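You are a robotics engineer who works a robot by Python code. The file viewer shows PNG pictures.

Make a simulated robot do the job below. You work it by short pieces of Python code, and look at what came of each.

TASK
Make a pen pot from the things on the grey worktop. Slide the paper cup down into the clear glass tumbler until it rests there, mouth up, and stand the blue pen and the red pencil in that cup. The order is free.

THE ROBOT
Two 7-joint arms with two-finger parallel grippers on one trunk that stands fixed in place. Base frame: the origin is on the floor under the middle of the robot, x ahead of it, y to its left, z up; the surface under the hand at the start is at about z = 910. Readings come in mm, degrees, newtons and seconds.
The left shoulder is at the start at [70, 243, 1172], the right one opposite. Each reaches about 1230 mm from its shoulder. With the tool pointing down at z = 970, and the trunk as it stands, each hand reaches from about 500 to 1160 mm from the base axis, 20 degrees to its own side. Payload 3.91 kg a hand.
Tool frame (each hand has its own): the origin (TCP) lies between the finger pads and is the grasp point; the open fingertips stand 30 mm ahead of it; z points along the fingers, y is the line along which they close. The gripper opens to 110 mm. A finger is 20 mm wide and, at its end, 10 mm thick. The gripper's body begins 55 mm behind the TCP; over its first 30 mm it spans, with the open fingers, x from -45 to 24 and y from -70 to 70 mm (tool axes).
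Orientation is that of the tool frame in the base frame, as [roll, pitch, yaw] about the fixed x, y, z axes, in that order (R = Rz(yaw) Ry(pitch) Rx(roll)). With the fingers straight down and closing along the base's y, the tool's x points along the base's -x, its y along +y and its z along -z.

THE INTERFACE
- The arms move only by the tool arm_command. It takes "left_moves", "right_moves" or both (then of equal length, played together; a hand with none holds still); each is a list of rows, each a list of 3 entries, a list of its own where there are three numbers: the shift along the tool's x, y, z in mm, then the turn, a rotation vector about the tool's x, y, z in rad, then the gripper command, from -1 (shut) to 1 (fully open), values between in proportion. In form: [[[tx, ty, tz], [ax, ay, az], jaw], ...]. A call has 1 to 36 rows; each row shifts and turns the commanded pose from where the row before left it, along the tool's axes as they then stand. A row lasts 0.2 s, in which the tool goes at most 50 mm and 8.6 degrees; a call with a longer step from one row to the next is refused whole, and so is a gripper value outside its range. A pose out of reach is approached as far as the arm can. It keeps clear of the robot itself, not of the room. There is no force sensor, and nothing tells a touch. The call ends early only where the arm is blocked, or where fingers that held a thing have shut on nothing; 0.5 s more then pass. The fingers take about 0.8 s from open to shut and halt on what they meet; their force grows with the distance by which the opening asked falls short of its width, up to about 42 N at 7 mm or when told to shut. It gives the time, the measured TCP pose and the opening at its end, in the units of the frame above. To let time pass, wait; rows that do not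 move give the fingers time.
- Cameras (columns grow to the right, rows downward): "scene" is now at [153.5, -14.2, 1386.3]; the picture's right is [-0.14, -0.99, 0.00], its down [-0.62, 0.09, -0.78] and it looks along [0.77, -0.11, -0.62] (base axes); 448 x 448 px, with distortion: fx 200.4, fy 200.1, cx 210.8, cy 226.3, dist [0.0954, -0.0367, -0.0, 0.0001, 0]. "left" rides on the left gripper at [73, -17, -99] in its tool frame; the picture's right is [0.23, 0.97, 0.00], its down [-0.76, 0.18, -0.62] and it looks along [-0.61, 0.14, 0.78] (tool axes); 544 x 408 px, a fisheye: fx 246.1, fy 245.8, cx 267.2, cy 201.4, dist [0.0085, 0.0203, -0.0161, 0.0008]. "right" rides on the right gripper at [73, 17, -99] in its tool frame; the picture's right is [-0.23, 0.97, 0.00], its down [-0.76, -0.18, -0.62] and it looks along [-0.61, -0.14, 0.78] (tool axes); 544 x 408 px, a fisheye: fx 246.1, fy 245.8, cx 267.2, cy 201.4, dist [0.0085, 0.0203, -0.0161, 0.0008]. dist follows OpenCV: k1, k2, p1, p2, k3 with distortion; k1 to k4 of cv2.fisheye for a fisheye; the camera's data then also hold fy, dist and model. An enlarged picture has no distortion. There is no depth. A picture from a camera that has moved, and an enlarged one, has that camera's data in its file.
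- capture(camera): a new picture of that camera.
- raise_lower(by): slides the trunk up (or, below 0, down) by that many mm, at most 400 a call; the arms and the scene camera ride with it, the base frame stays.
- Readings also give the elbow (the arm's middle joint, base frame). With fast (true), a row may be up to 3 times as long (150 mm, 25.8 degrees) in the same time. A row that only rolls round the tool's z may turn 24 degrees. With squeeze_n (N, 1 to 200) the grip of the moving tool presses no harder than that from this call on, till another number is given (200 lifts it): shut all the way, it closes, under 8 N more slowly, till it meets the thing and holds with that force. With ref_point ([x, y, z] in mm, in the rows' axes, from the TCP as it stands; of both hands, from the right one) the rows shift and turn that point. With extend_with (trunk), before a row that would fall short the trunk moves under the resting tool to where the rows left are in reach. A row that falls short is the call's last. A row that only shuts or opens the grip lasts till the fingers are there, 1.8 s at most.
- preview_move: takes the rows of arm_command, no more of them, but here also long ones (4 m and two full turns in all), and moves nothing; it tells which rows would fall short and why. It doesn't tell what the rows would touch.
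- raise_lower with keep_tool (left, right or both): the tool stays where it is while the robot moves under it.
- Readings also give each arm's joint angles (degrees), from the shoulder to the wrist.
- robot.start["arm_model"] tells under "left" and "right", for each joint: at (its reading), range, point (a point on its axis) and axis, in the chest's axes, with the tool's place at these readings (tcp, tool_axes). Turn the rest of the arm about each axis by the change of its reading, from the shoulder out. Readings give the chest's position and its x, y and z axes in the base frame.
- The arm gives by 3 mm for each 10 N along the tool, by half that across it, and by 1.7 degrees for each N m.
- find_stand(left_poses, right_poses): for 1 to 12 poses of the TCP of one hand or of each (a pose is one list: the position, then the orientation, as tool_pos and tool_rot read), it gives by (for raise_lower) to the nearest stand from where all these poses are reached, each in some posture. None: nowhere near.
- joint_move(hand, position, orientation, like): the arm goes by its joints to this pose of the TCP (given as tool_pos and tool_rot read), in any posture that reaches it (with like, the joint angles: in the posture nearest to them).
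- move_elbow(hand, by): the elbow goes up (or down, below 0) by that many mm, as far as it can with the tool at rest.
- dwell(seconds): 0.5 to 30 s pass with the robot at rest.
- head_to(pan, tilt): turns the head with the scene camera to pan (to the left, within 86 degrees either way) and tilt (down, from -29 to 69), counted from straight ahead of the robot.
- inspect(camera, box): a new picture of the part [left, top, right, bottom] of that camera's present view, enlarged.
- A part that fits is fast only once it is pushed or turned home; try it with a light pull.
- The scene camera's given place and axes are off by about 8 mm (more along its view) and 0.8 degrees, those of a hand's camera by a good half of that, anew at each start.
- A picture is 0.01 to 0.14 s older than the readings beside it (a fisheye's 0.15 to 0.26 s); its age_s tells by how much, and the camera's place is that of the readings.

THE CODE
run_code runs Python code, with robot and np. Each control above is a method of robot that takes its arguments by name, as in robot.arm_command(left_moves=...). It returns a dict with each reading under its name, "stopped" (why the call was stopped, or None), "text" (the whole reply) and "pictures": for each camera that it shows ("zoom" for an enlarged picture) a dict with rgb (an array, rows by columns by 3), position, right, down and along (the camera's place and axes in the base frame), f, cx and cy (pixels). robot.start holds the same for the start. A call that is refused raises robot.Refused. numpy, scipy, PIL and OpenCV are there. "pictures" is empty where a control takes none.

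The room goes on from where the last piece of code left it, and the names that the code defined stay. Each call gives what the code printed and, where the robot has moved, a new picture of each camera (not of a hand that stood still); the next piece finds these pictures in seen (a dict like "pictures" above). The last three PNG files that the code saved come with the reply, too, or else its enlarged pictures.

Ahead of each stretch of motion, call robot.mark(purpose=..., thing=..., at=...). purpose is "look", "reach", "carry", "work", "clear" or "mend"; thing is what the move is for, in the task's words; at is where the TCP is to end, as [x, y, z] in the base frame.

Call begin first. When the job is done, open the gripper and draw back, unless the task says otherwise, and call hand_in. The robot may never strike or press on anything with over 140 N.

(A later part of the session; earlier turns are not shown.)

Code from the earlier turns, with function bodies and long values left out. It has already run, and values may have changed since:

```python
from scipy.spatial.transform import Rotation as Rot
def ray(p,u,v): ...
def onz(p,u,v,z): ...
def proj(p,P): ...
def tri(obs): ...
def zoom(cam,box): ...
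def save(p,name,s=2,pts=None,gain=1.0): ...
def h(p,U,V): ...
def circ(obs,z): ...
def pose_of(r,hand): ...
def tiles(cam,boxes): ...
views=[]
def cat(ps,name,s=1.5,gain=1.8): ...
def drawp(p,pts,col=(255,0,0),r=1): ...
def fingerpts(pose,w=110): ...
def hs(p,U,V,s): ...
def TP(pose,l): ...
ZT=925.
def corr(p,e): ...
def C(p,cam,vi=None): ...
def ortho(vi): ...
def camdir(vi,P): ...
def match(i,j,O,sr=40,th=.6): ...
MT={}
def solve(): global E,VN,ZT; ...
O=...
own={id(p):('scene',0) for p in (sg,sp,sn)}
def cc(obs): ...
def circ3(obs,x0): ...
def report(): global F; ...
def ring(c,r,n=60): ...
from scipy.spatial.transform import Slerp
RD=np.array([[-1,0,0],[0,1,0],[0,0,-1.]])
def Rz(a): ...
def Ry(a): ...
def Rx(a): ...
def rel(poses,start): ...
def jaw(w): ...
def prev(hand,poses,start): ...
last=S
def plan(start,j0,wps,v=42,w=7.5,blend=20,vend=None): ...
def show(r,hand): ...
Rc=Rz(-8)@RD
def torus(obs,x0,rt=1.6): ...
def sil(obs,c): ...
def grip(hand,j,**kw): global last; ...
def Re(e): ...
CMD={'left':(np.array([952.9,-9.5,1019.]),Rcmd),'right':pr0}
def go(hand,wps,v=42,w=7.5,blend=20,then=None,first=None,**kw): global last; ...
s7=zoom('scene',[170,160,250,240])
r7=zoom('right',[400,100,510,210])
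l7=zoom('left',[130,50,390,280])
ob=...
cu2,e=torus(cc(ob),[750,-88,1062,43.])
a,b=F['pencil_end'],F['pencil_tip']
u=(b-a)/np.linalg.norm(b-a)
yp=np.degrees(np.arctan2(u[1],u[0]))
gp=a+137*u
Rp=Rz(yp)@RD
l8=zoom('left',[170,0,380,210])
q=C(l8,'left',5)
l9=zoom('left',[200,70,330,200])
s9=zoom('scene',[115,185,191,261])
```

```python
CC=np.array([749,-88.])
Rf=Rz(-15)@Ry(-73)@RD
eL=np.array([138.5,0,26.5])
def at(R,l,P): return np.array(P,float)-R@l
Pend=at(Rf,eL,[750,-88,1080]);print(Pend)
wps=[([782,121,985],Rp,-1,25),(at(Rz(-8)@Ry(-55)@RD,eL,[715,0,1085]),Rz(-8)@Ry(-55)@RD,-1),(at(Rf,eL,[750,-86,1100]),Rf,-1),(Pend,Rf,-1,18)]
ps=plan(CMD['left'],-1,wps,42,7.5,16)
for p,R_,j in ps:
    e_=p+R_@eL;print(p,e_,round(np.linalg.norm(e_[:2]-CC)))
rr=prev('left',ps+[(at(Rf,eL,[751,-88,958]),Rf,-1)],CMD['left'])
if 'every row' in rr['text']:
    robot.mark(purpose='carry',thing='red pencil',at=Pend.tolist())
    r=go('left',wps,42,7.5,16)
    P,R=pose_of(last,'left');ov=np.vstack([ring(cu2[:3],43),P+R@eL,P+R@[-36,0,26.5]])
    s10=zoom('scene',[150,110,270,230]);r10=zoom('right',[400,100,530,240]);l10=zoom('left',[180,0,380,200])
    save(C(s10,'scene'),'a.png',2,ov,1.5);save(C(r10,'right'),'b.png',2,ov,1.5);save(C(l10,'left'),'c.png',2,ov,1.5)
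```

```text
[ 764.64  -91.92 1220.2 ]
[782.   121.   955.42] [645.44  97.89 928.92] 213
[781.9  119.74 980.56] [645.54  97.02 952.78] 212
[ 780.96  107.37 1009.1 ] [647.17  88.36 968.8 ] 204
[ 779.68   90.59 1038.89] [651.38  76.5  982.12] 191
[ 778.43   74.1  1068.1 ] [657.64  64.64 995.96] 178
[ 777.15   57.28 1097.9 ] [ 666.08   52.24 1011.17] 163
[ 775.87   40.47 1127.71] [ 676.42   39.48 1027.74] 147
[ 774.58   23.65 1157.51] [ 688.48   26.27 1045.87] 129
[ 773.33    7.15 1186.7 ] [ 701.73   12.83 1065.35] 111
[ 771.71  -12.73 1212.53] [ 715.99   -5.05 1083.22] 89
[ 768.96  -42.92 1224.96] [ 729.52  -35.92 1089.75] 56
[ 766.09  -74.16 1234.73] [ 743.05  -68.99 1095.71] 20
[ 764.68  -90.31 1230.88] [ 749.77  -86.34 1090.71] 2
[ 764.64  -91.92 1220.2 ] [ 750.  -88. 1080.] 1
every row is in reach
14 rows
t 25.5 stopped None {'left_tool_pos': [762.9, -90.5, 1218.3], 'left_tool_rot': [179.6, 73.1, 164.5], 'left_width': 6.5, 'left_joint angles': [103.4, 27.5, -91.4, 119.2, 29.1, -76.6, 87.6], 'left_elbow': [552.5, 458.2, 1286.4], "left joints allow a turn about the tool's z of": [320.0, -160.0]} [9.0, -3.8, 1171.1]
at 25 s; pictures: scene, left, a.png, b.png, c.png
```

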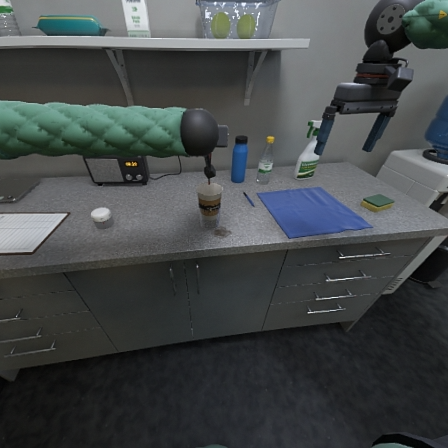

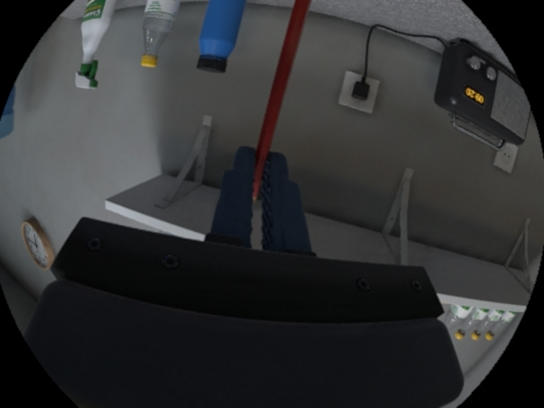

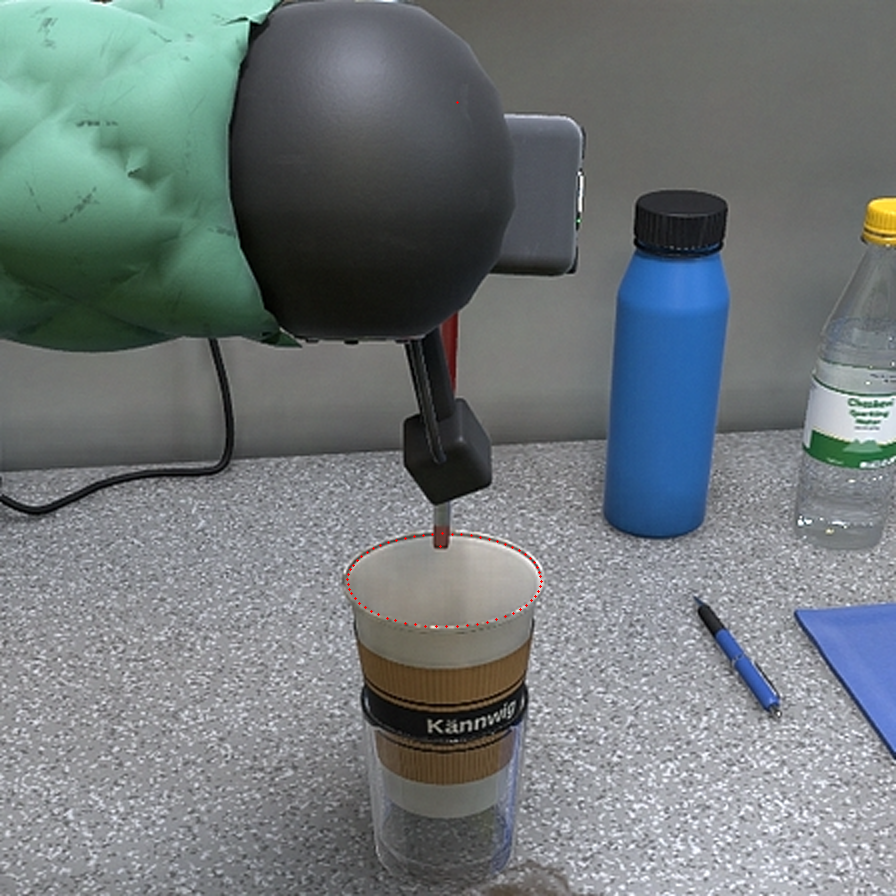

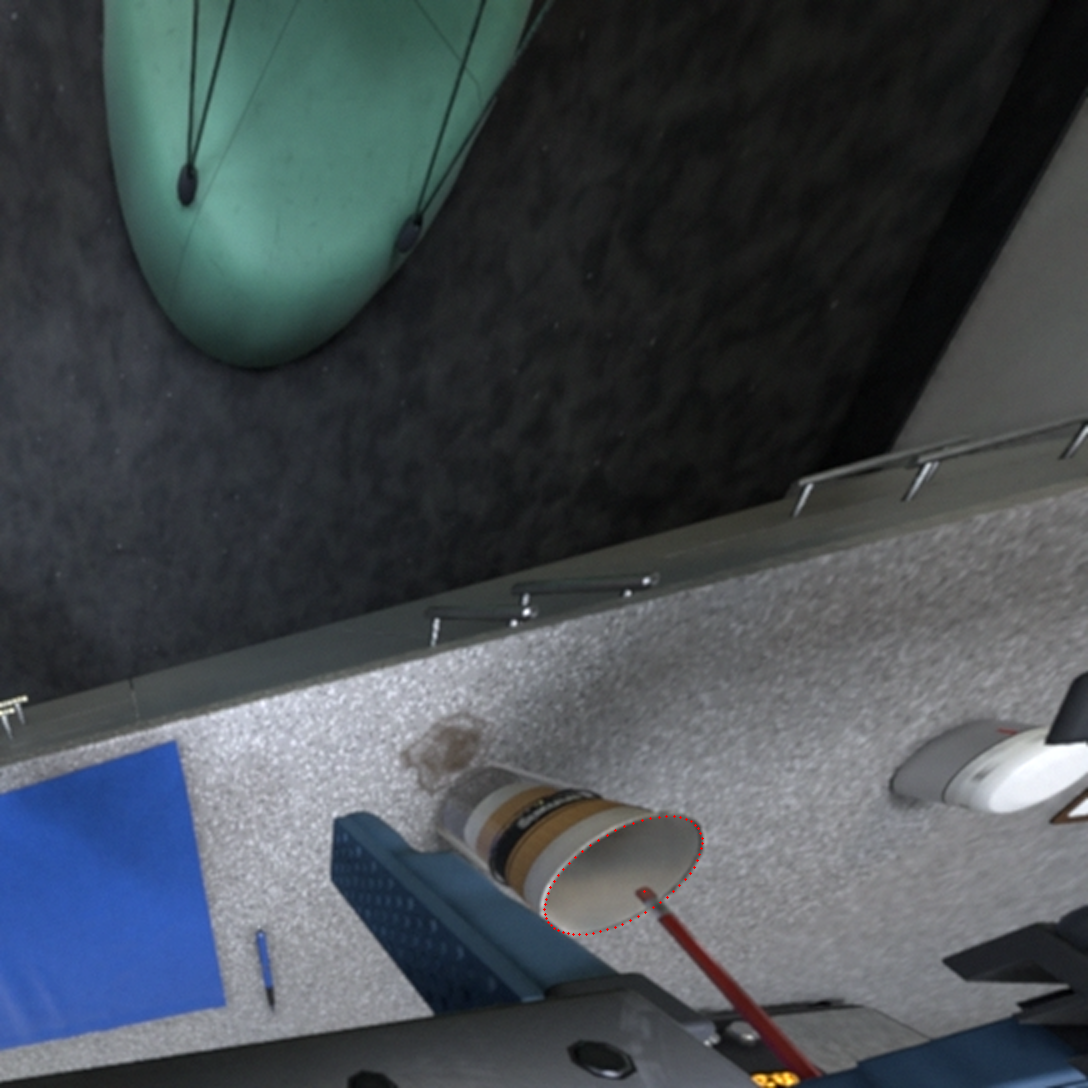

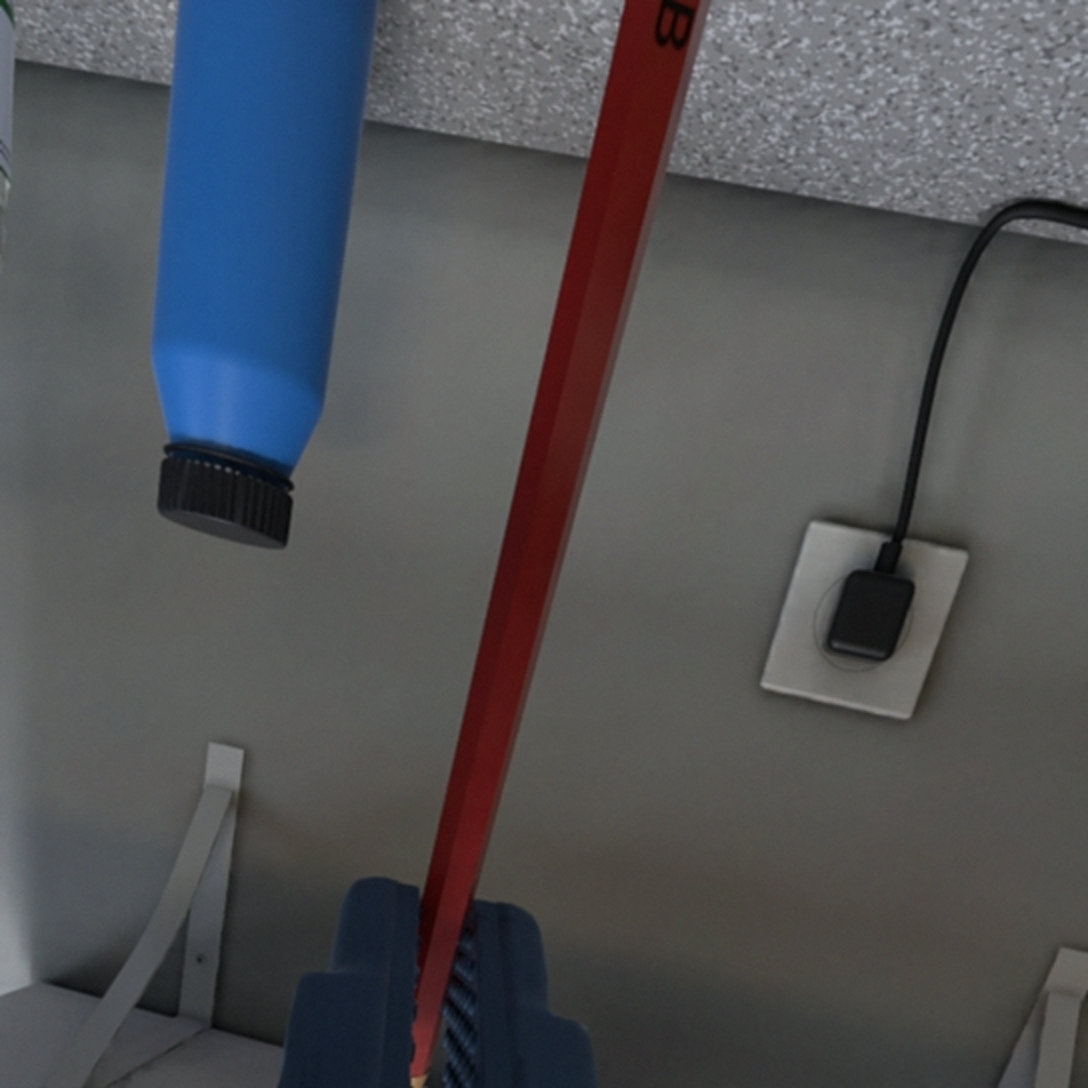

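```python
Pd=at(Rf,eL,[752,-88.8,960]);print(Pd)
robot.mark(purpose='carry',thing='red pencil',at=Pd.tolist())
r=go('left',[(Pd+[0,0,20],Rf,-1,28),(Pd,Rf,-1,10)],v=28,blend=12)
P,R=pose_of(last,'left');print('eraser',P+R@eL)
if not r['stopped']:
    robot.mark(purpose='clear',thing='red pencil',at=[630,110,1165])
    r=go('left',[(Pd-Rf[:,2]*45+[0,0,8],Rf,jaw(34),25),([630,110,1165],Rf,jaw(34))],first=jaw(34),blend=18)
s11=zoom('scene',[170,160,250,240]);r11=zoom('right',[400,100,510,210]);rn2=zoom('right',[295,160,390,240])
save(s11,'a.png',2,None,1.5);save(r11,'b.png',2,None,1.5);save(C(rn2,'right',1),'c.png',2,np.linspace(F['pen_end'],F['pen_tip'],15),1.8)
```

```text
[ 766.64  -92.72 1100.2 ]
7 rows
t 27.4 stopped None {'left_tool_pos': [767.5, -91.0, 1099.2], 'left_tool_rot': [179.7, 73.1, 164.6], 'left_width': 6.5, 'left_joint angles': [95.3, 27.1, -96.9, 119.9, 17.3, -76.2, 92.4], 'left_elbow': [563.7, 456.1, 1213.4], "left joints allow a turn about the tool's z of": [320.0, -160.0]} [9.2, -4.0, 1171.2]
eraser [753.17 -86.91 958.98]
9 rows
t 30.6 stopped None {'left_tool_pos': [630.4, 111.2, 1165.2], 'left_tool_rot': [179.6, 73.0, 164.5], 'left_width': 33.6, 'left_joint angles': [102.0, 53.8, -94.5, 144.6, 24.8, -75.2, 88.2], 'left_elbow': [412.9, 657.8, 1241.6], "left joints allow a turn about the tool's z of": [300.0, -170.0]} [9.1, -2.1, 1171.7]
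at 31 s; pictures: scene, left, a.png, b.png, c.png
```

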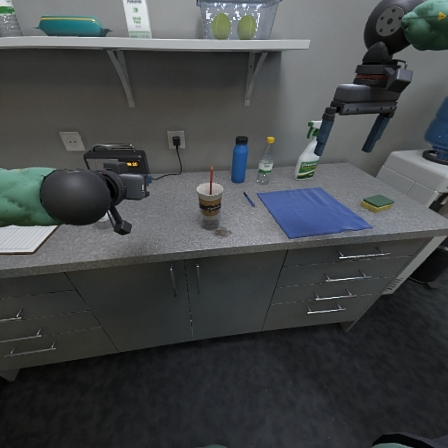

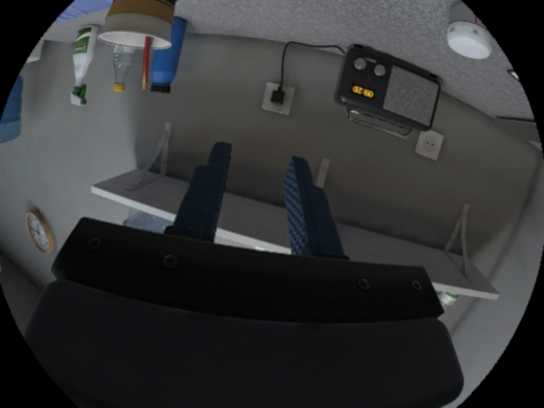

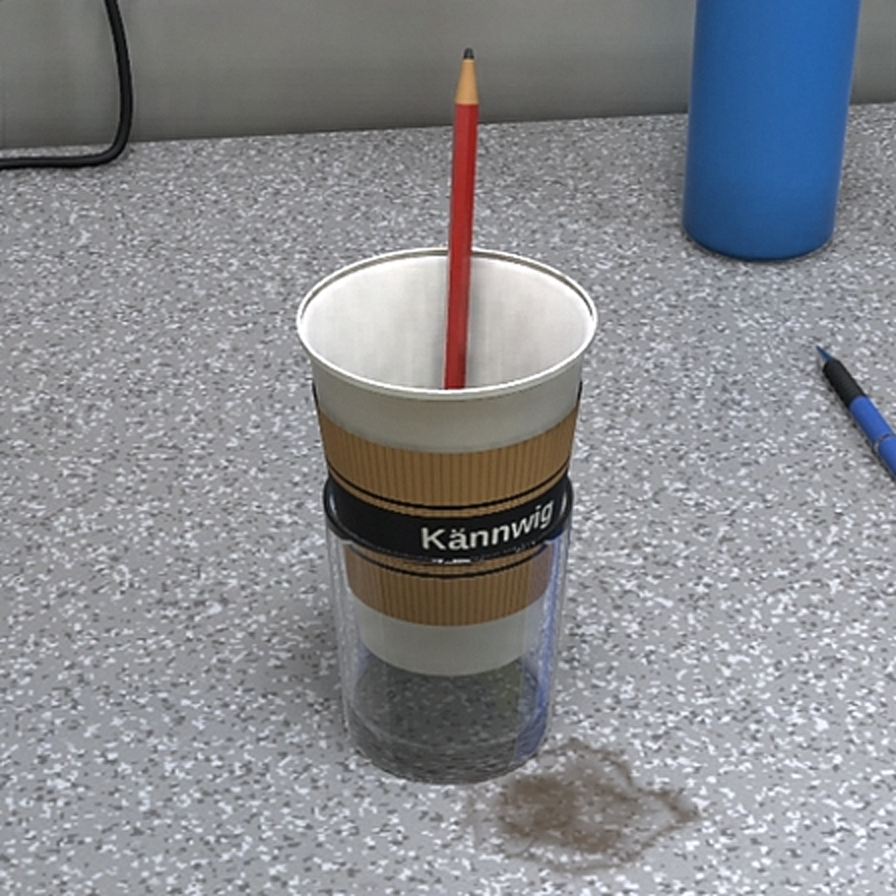

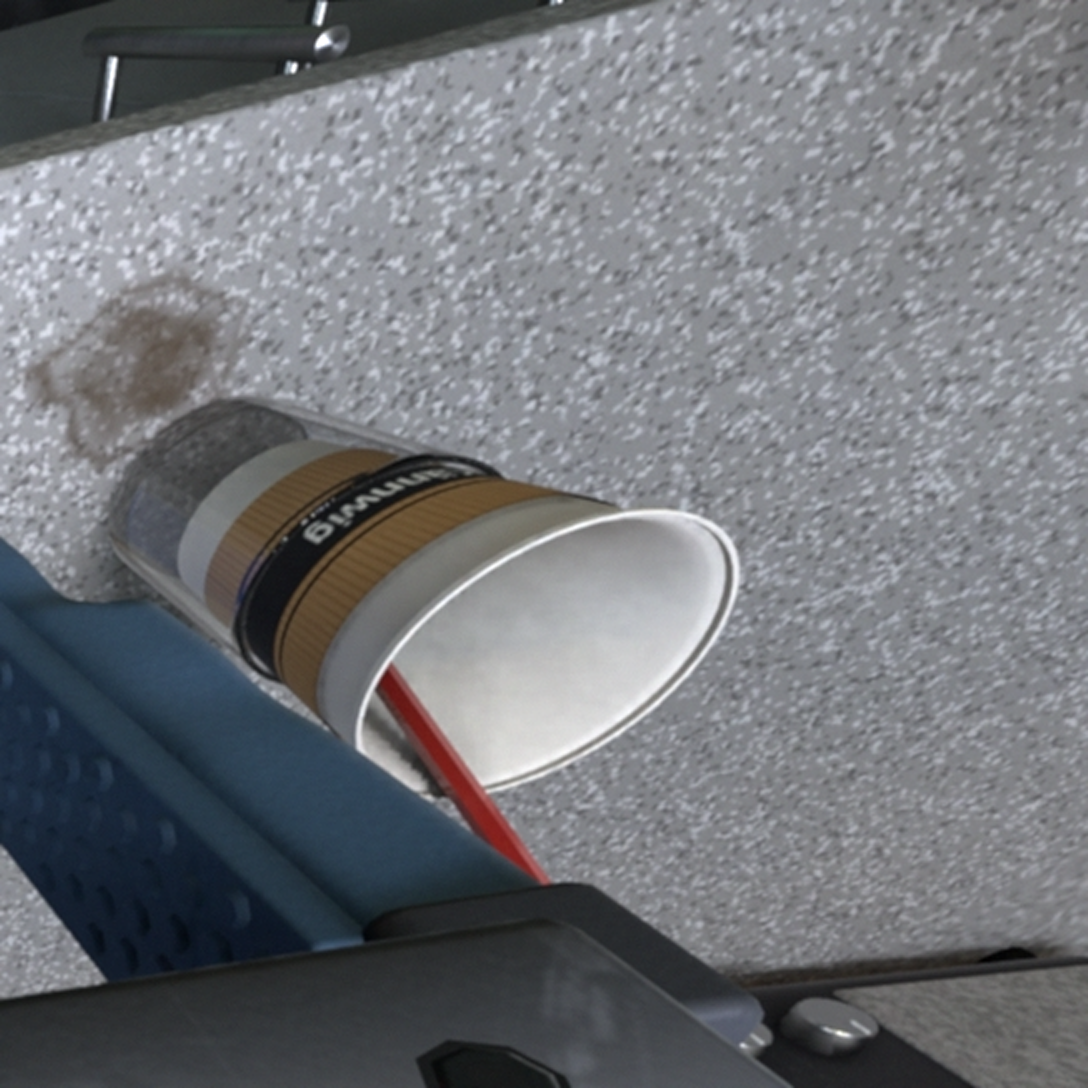

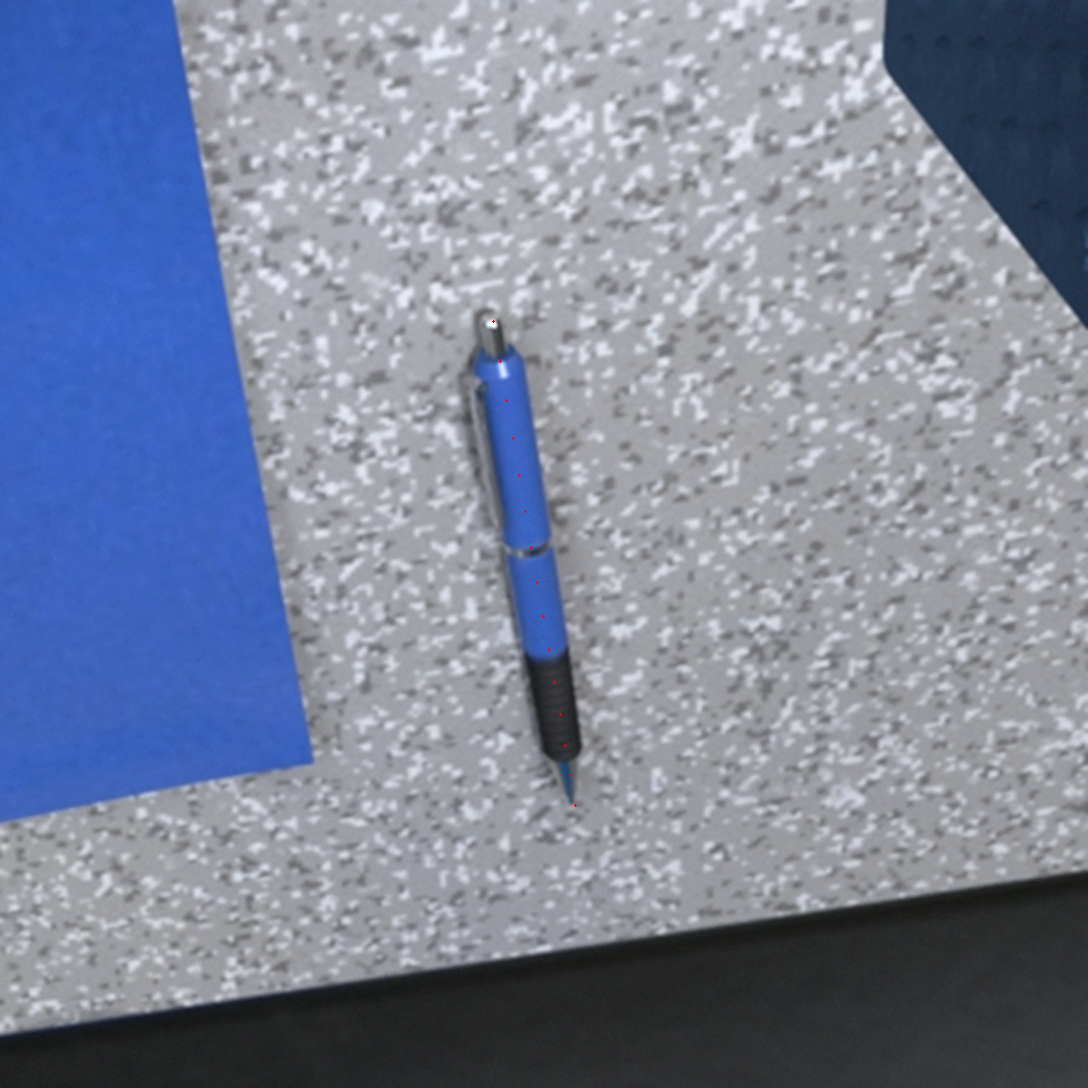

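```python
print('pencil tip',tri([h(C(s11,'scene'),468,48),(C(seen['left'],'left'),144,89)]))
q=C(rn2,'right',1);a=onz(*h(q,488,309),914.2);b=onz(*h(q,573,803),914.2);u=(b-a)/np.linalg.norm(b-a);yn=np.degrees(np.arctan2(u[1],u[0]));gn=a+26*u;print(a,b,np.linalg.norm(b-a),yn,gn)
Rn=Rz(yn)@RD;tL=np.array([-117,0,25.])
w1=[([gn[0]-12,gn[1]-5,1030],Rn,jaw(40)),([gn[0],gn[1],968],Rn,jaw(40),28)]
def carry(psi):
    Rg=Rz(psi-180)@Ry(75)@RD;Rm=Slerp([0,1],Rot.from_matrix([Rn,Rg]))(.7).as_matrix()
    return Rg,[([gn[0],gn[1],985],Rn,-1,25),(at(Rm,tL,[790,-230,1085]),Rm,-1),(at(Rg,tL,[738,-102,1100]),Rg,-1),(at(Rg,tL,[738,-98,1080]),Rg,-1,18)]
okp={}
for psi in (75,80,90,100):
    Rg,w2=carry(psi);Pd=at(Rg,tL,[738,-98,962])
    print(psi);rr=prev('right',[x[:3] for x in w1]+[([gn[0],gn[1],940],Rn,1)]+[x[:3] for x in w2]+[(Pd,Rg,1),(Pd-Rg[:,2]*150+[0,0,40],Rg,1)],CMD['right']);okp[psi]='every row' in rr['text']
if any(okp.values()):
    robot.mark(purpose='reach',thing='blue pen',at=[gn[0],gn[1],968])
    r=go('right',w1,blend=20)
    r12=zoom('right',[180,70,360,250]);save(C(r12,'right'),'a.png',2,np.linspace(a,b,15),1.8)
```

```text
pencil tip (array([ 806.02, -102.53, 1120.61]), [1.5402572697556043, 1.5402572697557164])
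[ 834.3  -291.39  914.2 ] [ 977.   -277.59  914.2 ] 143.36530208485036 5.521516544836627 [ 860.17 -288.89  914.2 ]
75
every row is in reach
80
every row is in reach
90
every row is in reach
100
every row is in reach
12 rows
t 34.2 stopped None {'right_tool_pos': [859.1, -288.3, 969.9], 'right_tool_rot': [-179.8, 0.0, -174.7], 'right_width': 40.8, 'right_joint angles': [-57.9, 145.2, 39.0, 91.4, -61.6, 61.1, -147.9], 'right_elbow': [472.5, -533.1, 1390.1], "right joints allow a turn about the tool's z of": [320.0, -20.0]} [11.4, -0.2, 1171.7]
at 34 s; pictures: scene, right, a.png
```

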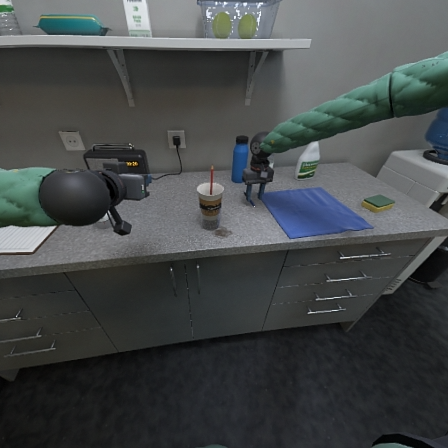

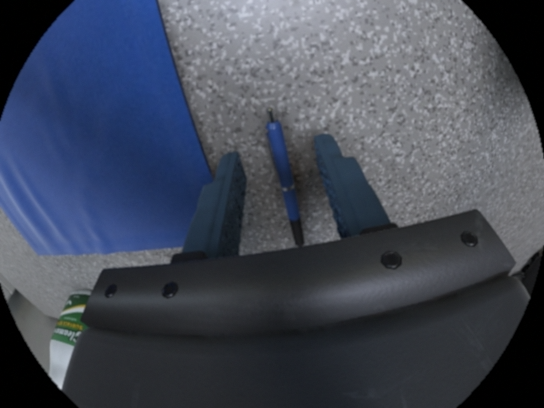

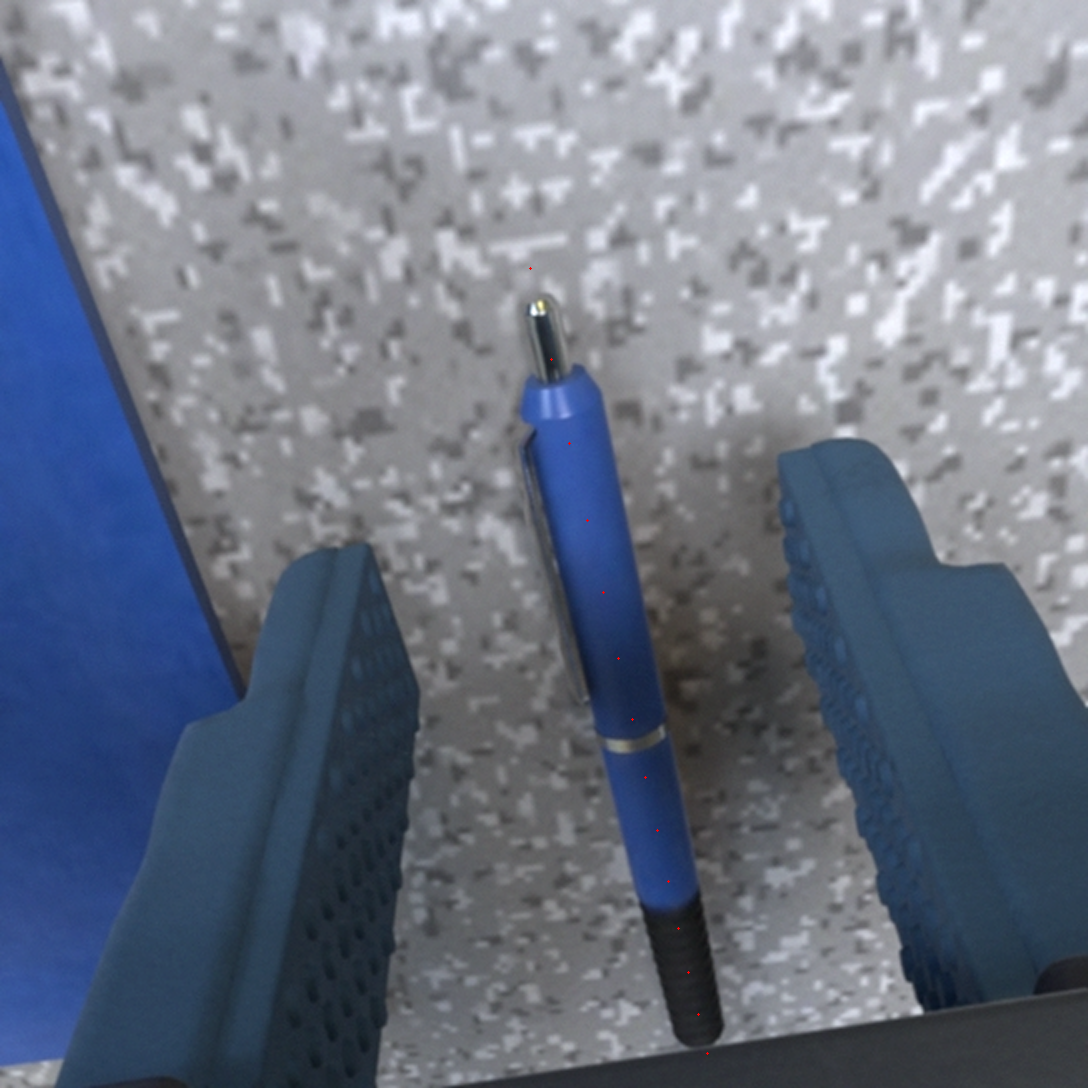

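```python
q=C(r12,'right');print(onz(*h(q,538,294),914.2),onz(*h(q,700,1040),914.2))
gn=np.array([862.8,-288.8,914.2])
robot.mark(purpose='reach',thing='blue pen',at=[gn[0],gn[1],940])
r=go('right',[([gn[0],gn[1],940],Rn,jaw(32))],v=11,blend=7,then=-1,squeeze_n=15)
r13=zoom('right',[210,90,340,220]);s13=zoom('scene',[212,162,288,238])
save(r13,'a.png',2,None,1.8);save(s13,'b.png',2,None,1.5)
```

```text
[ 837.12 -290.89  914.2 ] [ 963.17 -279.55  914.2 ]
5 rows
t 36.9 stopped None {'right_tool_pos': [863.3, -289.3, 941.3], 'right_tool_rot': [180.0, -0.1, -174.8], 'right_width': 11.1, 'right_joint angles': [-59.9, 145.6, 38.6, 90.6, -62.0, 59.3, -148.1], 'right_elbow': [480.6, -529.1, 1377.1], "right joints allow a turn about the tool's z of": [320.0, -20.0]} [11.3, -0.2, 1171.7]
at 37 s; pictures: scene, right, a.png, b.png
```

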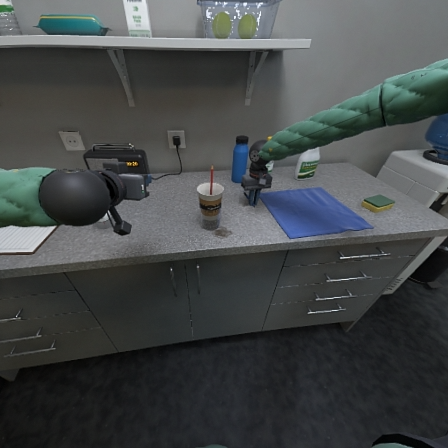

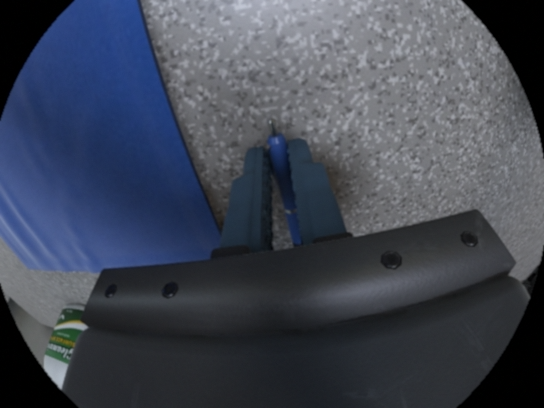

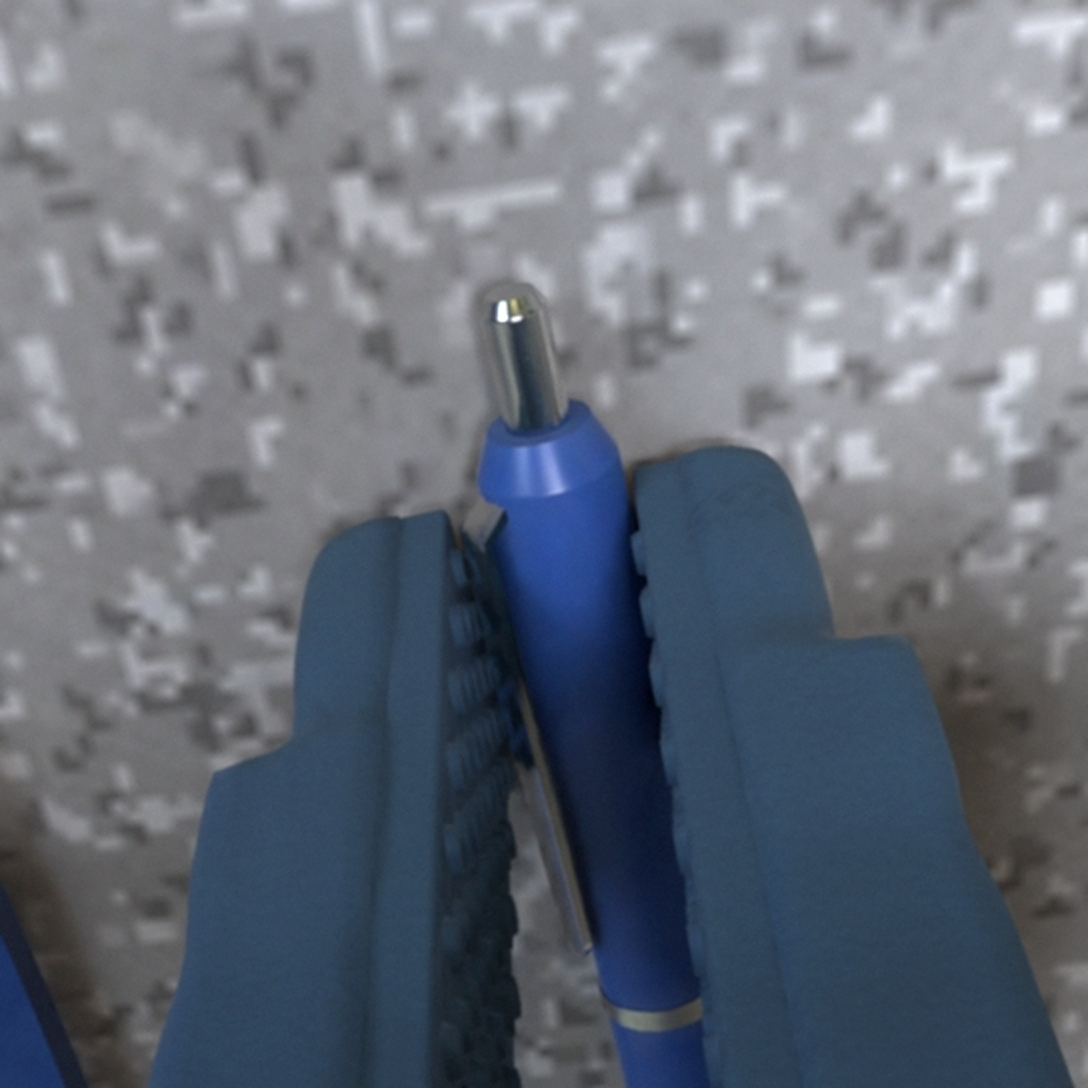

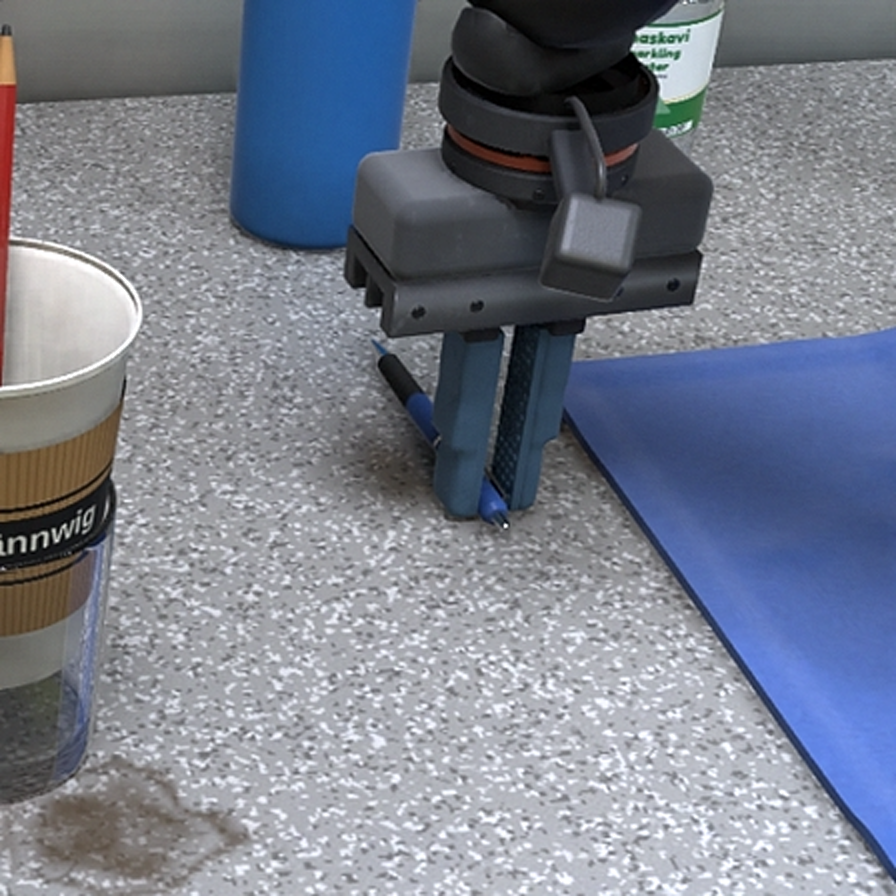

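```python
tL=np.array([-117,0,26.5])
Rg,w2=carry(85)
w2[1]=(at(w2[1][1],tL,[775,-235,1085]),w2[1][1],-1)
ps=plan(CMD['right'],-1,w2,42,7.5,16)
pen_c=np.linspace([752,-88,957],[806,-102.5,1121],30);mind=1e9
for p,R_,j in ps:
    seg=np.linspace(p+R_@tL,p+R_@[26,0,26.5],20);t_=seg[0]
    d1=np.linalg.norm(seg[:,None]-pen_c[None],axis=2).min();d2=np.linalg.norm(seg[:,None]-ring(cu2[:3],44)[None],axis=2).min();mind=min(mind,d1,d2)
    print(p,t_,round(d1),round(d2),'wrist',p-190*R_[:,2])
rr=prev('right',ps+[(at(Rg,tL,[738,-98,962]),Rg,-1)],CMD['right'])
if 'every row' in rr['text'] and mind>22:
    robot.mark(purpose='carry',thing='blue pen',at=w2[-1][0].tolist())
    r=go('right',w2,42,7.5,16)
    P,R=pose_of(last,'right');ov=np.vstack([ring(cu2[:3],43),P+R@tL,P+R@[26,0,26.5]]);print(P+R@tL)
    s14=zoom('scene',[160,120,270,230]);l14=zoom('left',[70,10,220,160]);r14=zoom('right',[210,90,340,220])
    save(C(s14,'scene'),'a.png',2,ov,1.5);save(C(l14,'left'),'b.png',2,ov,1.8);save(C(r14,'right'),'c.png',2,ov,1.5)
```

```text
[ 862.8  -288.8   955.62] [ 979.26 -277.54  929.12] 221 222 wrist [ 862.8  -288.8  1145.62]
[ 862.02 -288.3   978.99] [ 978.43 -277.64  952.03] 216 208 wrist [ 862.84 -289.11 1168.98]
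[ 853.76 -283.    999.07] [ 969.32 -278.47  967.17] 201 187 wrist [ 862.89 -292.71 1188.6 ]
[ 842.14 -275.55 1017.35] [ 955.46 -279.13  978.13] 184 165 wrist [ 861.9  -298.57 1204.92]
[ 830.48 -268.07 1035.62] [ 940.36 -279.05  988.74] 167 143 wrist [ 859.48 -305.18 1219.69]
[ 818.82 -260.6  1053.88] [ 924.13 -278.11  999.16] 153 124 wrist [ 855.49 -312.28 1233.  ]
[ 807.16 -253.12 1072.14] [ 906.84 -276.2  1009.51] 140 108 wrist [ 849.8  -319.65 1244.93]
[ 795.5  -245.64 1090.4 ] [ 888.59 -273.24 1019.95] 129 96 wrist [ 842.3  -327.03 1255.58]
[ 783.84 -238.16 1108.66] [ 869.48 -269.14 1030.58] 122 91 wrist [ 832.94 -334.18 1265.09]
[ 772.18 -230.69 1126.93] [ 849.63 -263.86 1041.53] 118 93 wrist [ 821.67 -340.87 1273.59]
[ 760.52 -223.21 1145.19] [ 829.19 -257.35 1052.94] 116 98 wrist [ 808.49 -346.85 1281.24]
[ 748.86 -215.73 1163.45] [ 808.29 -249.61 1064.9 ] 116 101 wrist [ 793.43 -351.91 1288.23]
[ 737.37 -208.07 1181.55] [ 787.25 -240.44 1077.37] 118 101 wrist [ 776.69 -355.66 1294.57]
[ 731.64 -194.12 1194.21] [ 771.83 -223.78 1085.14] 111 92 wrist [ 763.98 -351.8  1295.17]
[ 732.87 -172.98 1200.14] [ 763.57 -198.85 1087.1 ] 95 72 wrist [ 756.79 -339.11 1289.19]
[ 734.48 -151.03 1205.87] [ 755.67 -171.93 1089.66] 79 49 wrist [ 748.32 -324.18 1282.87]
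[ 736.08 -129.07 1211.59] [ 748.08 -143.99 1093.17] 65 33 wrist [ 738.53 -307.5  1276.84]
[ 737.65 -107.57 1216.76] [ 741.14 -115.76 1097.13] 57 38 wrist [ 727.88 -289.39 1271.01]
[ 738.39  -95.7  1210.15] [ 738.09 -100.47 1090.28] 55 39 wrist [ 722.57 -278.5  1259.47]
[ 738.41  -93.33 1199.87] [ 738.  -98. 1080.] 52 34 wrist [ 722.41 -276.16 1249.05]
every row is in reach
20 rows
t 42.0 stopped None {'right_tool_pos': [738.7, -91.9, 1202.0], 'right_tool_rot': [-180.0, -74.9, 85.0], 'right_width': 11.0, 'right_joint angles': [-55.2, 129.7, 55.2, 111.4, 11.0, 31.7, -91.9], 'right_elbow': [384.9, -642.2, 1365.8], "right joints allow a turn about the tool's z of": [290.0, -90.0]} [9.9, -0.7, 1170.8]
[ 738.27  -96.78 1082.14]
at 42 s; pictures: scene, right, a.png, b.png, c.png
```

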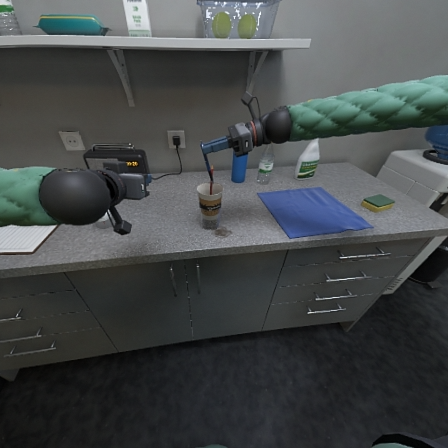

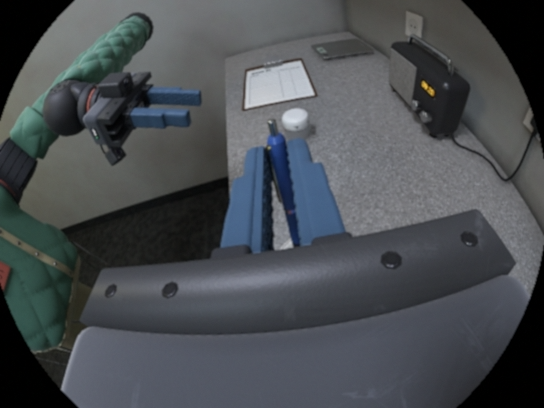

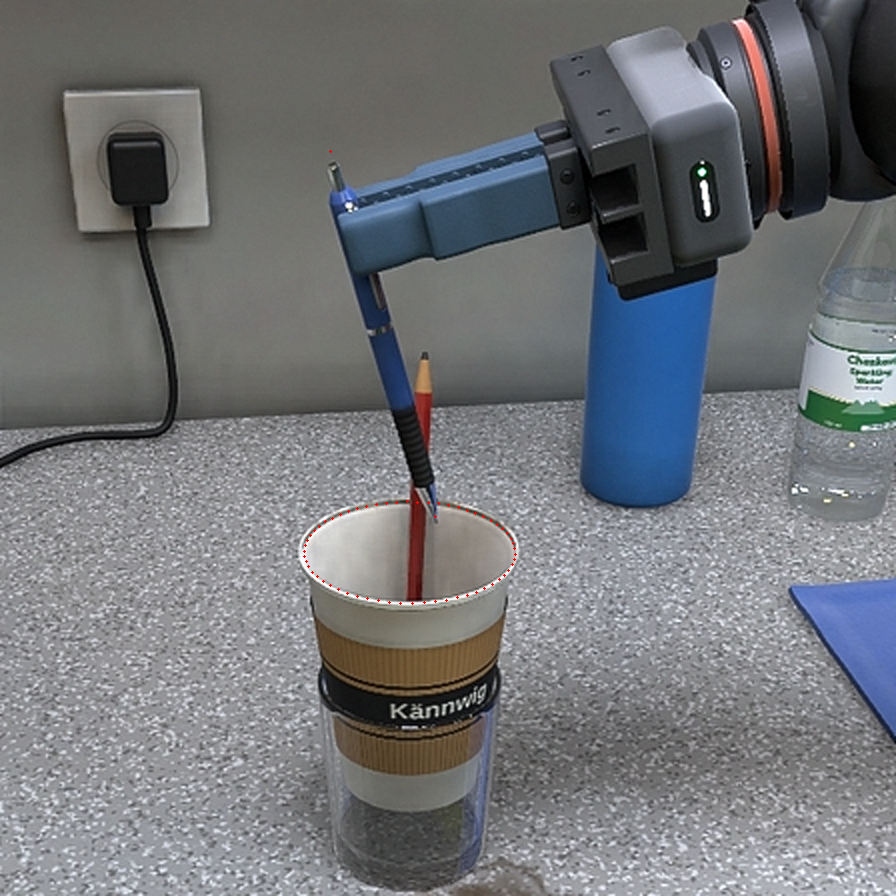

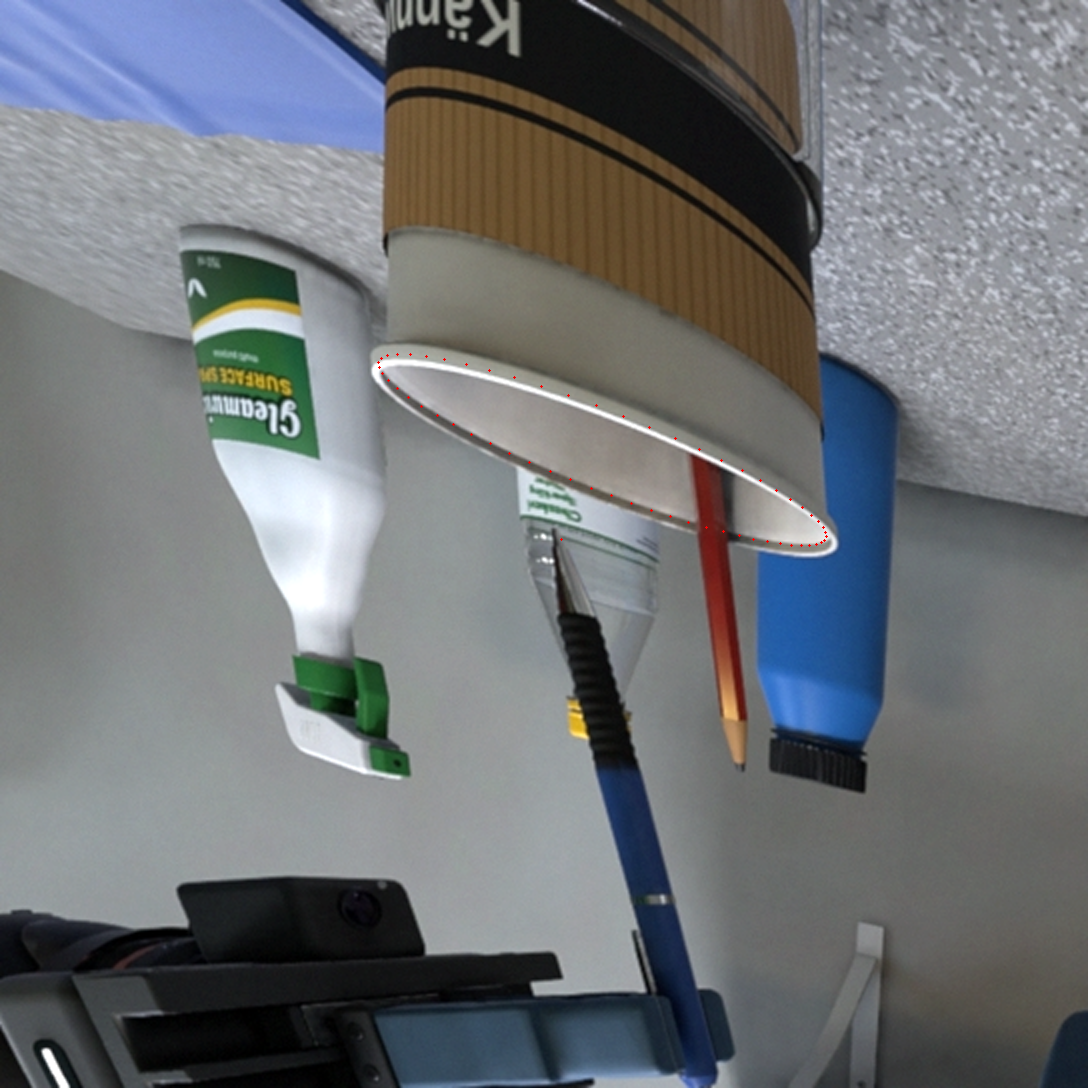

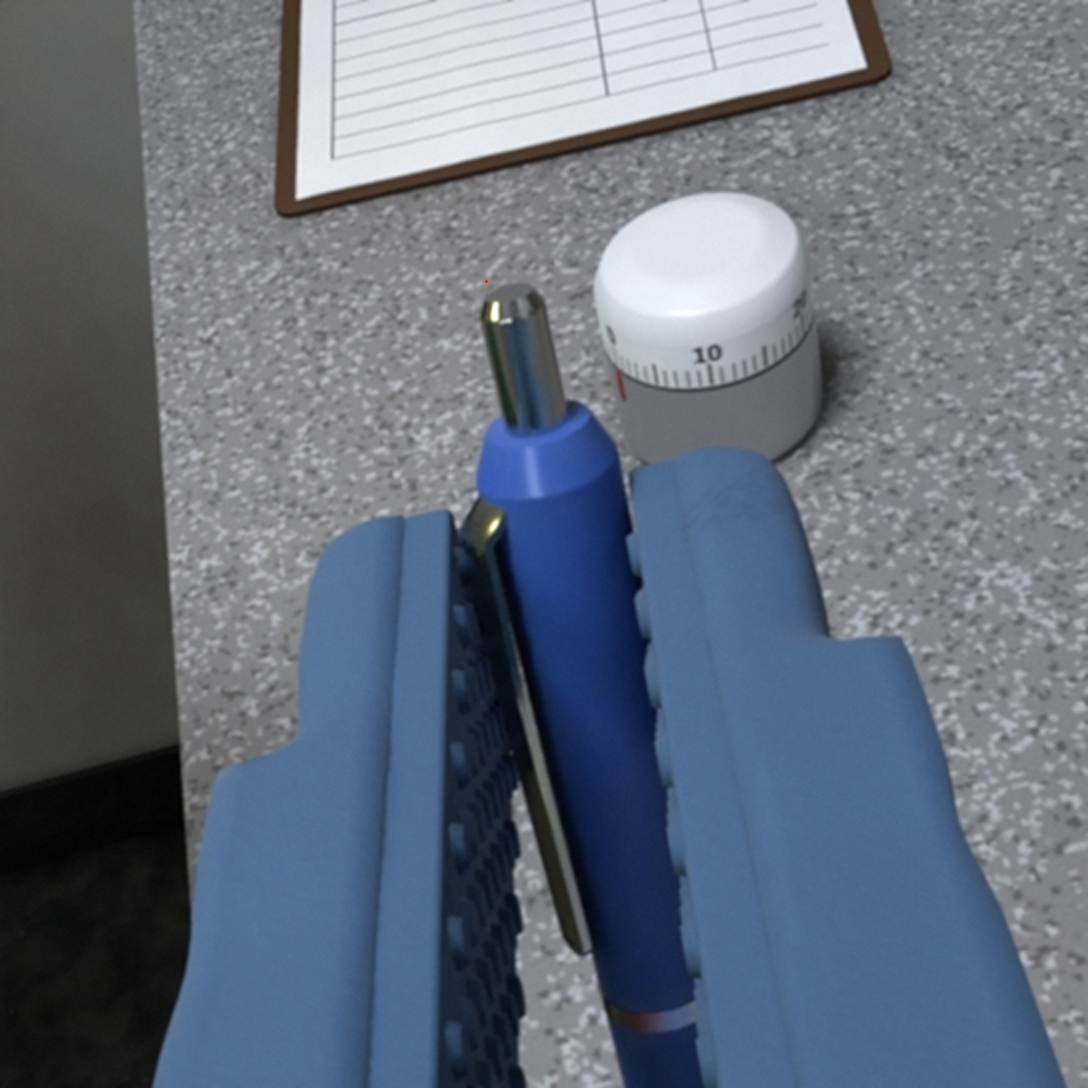

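```python
Pd=at(Rg,tL,[739,-96.5,960]);print(Pd)
robot.mark(purpose='carry',thing='blue pen',at=Pd.tolist())
r=go('right',[(Pd+[0,0,20],Rg,-1,28),(Pd,Rg,-1,10)],v=28,blend=12)
P,R=pose_of(last,'right');print('tip',P+R@tL)
if not r['stopped']:
    Pb=Pd-Rg[:,2]*160+[0,0,45]
    robot.mark(purpose='clear',thing='blue pen',at=Pb.tolist())
    r=go('right',[(Pd-Rg[:,2]*30+[0,0,18],Rg,jaw(28),22),(Pd-Rg[:,2]*75+[0,0,30],Rg,jaw(28)),(Pb,Rg,1)],first=jaw(28),blend=15)
s15=zoom('scene',[170,160,250,240]);l15=zoom('left',[70,10,220,160]);r15=zoom('right',[200,130,370,270])
save(s15,'a.png',2,None,1.5);save(l15,'b.png',2,None,1.8);save(r15,'c.png',2,None,1.5)
```

```text
[ 739.41  -91.83 1079.87]
7 rows
t 43.9 stopped None {'right_tool_pos': [738.1, -91.6, 1081.0], 'right_tool_rot': [-179.8, -74.8, 85.0], 'right_width': 11.0, 'right_joint angles': [-61.6, 131.8, 49.2, 111.8, 22.4, 29.9, -111.8], 'right_elbow': [417.9, -625.5, 1333.7], "right joints allow a turn about the tool's z of": [310.0, -60.0]} [10.6, 0.3, 1171.6]
tip [737.56 -96.68 961.15]
7 rows
t 46.7 stopped None {'right_tool_pos': [725.1, -247.3, 1168.8], 'right_tool_rot': [-179.2, -75.2, 84.5], 'right_width': 110.3, 'right_joint angles': [-44.5, 121.1, 37.2, 109.9, 13.5, 45.5, -100.5], 'right_elbow': [300.3, -694.1, 1364.3], "right joints allow a turn about the tool's z of": [300.0, -90.0]} [8.6, -1.1, 1171.9]
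at 47 s; pictures: scene, right, a.png, b.png, c.png
```

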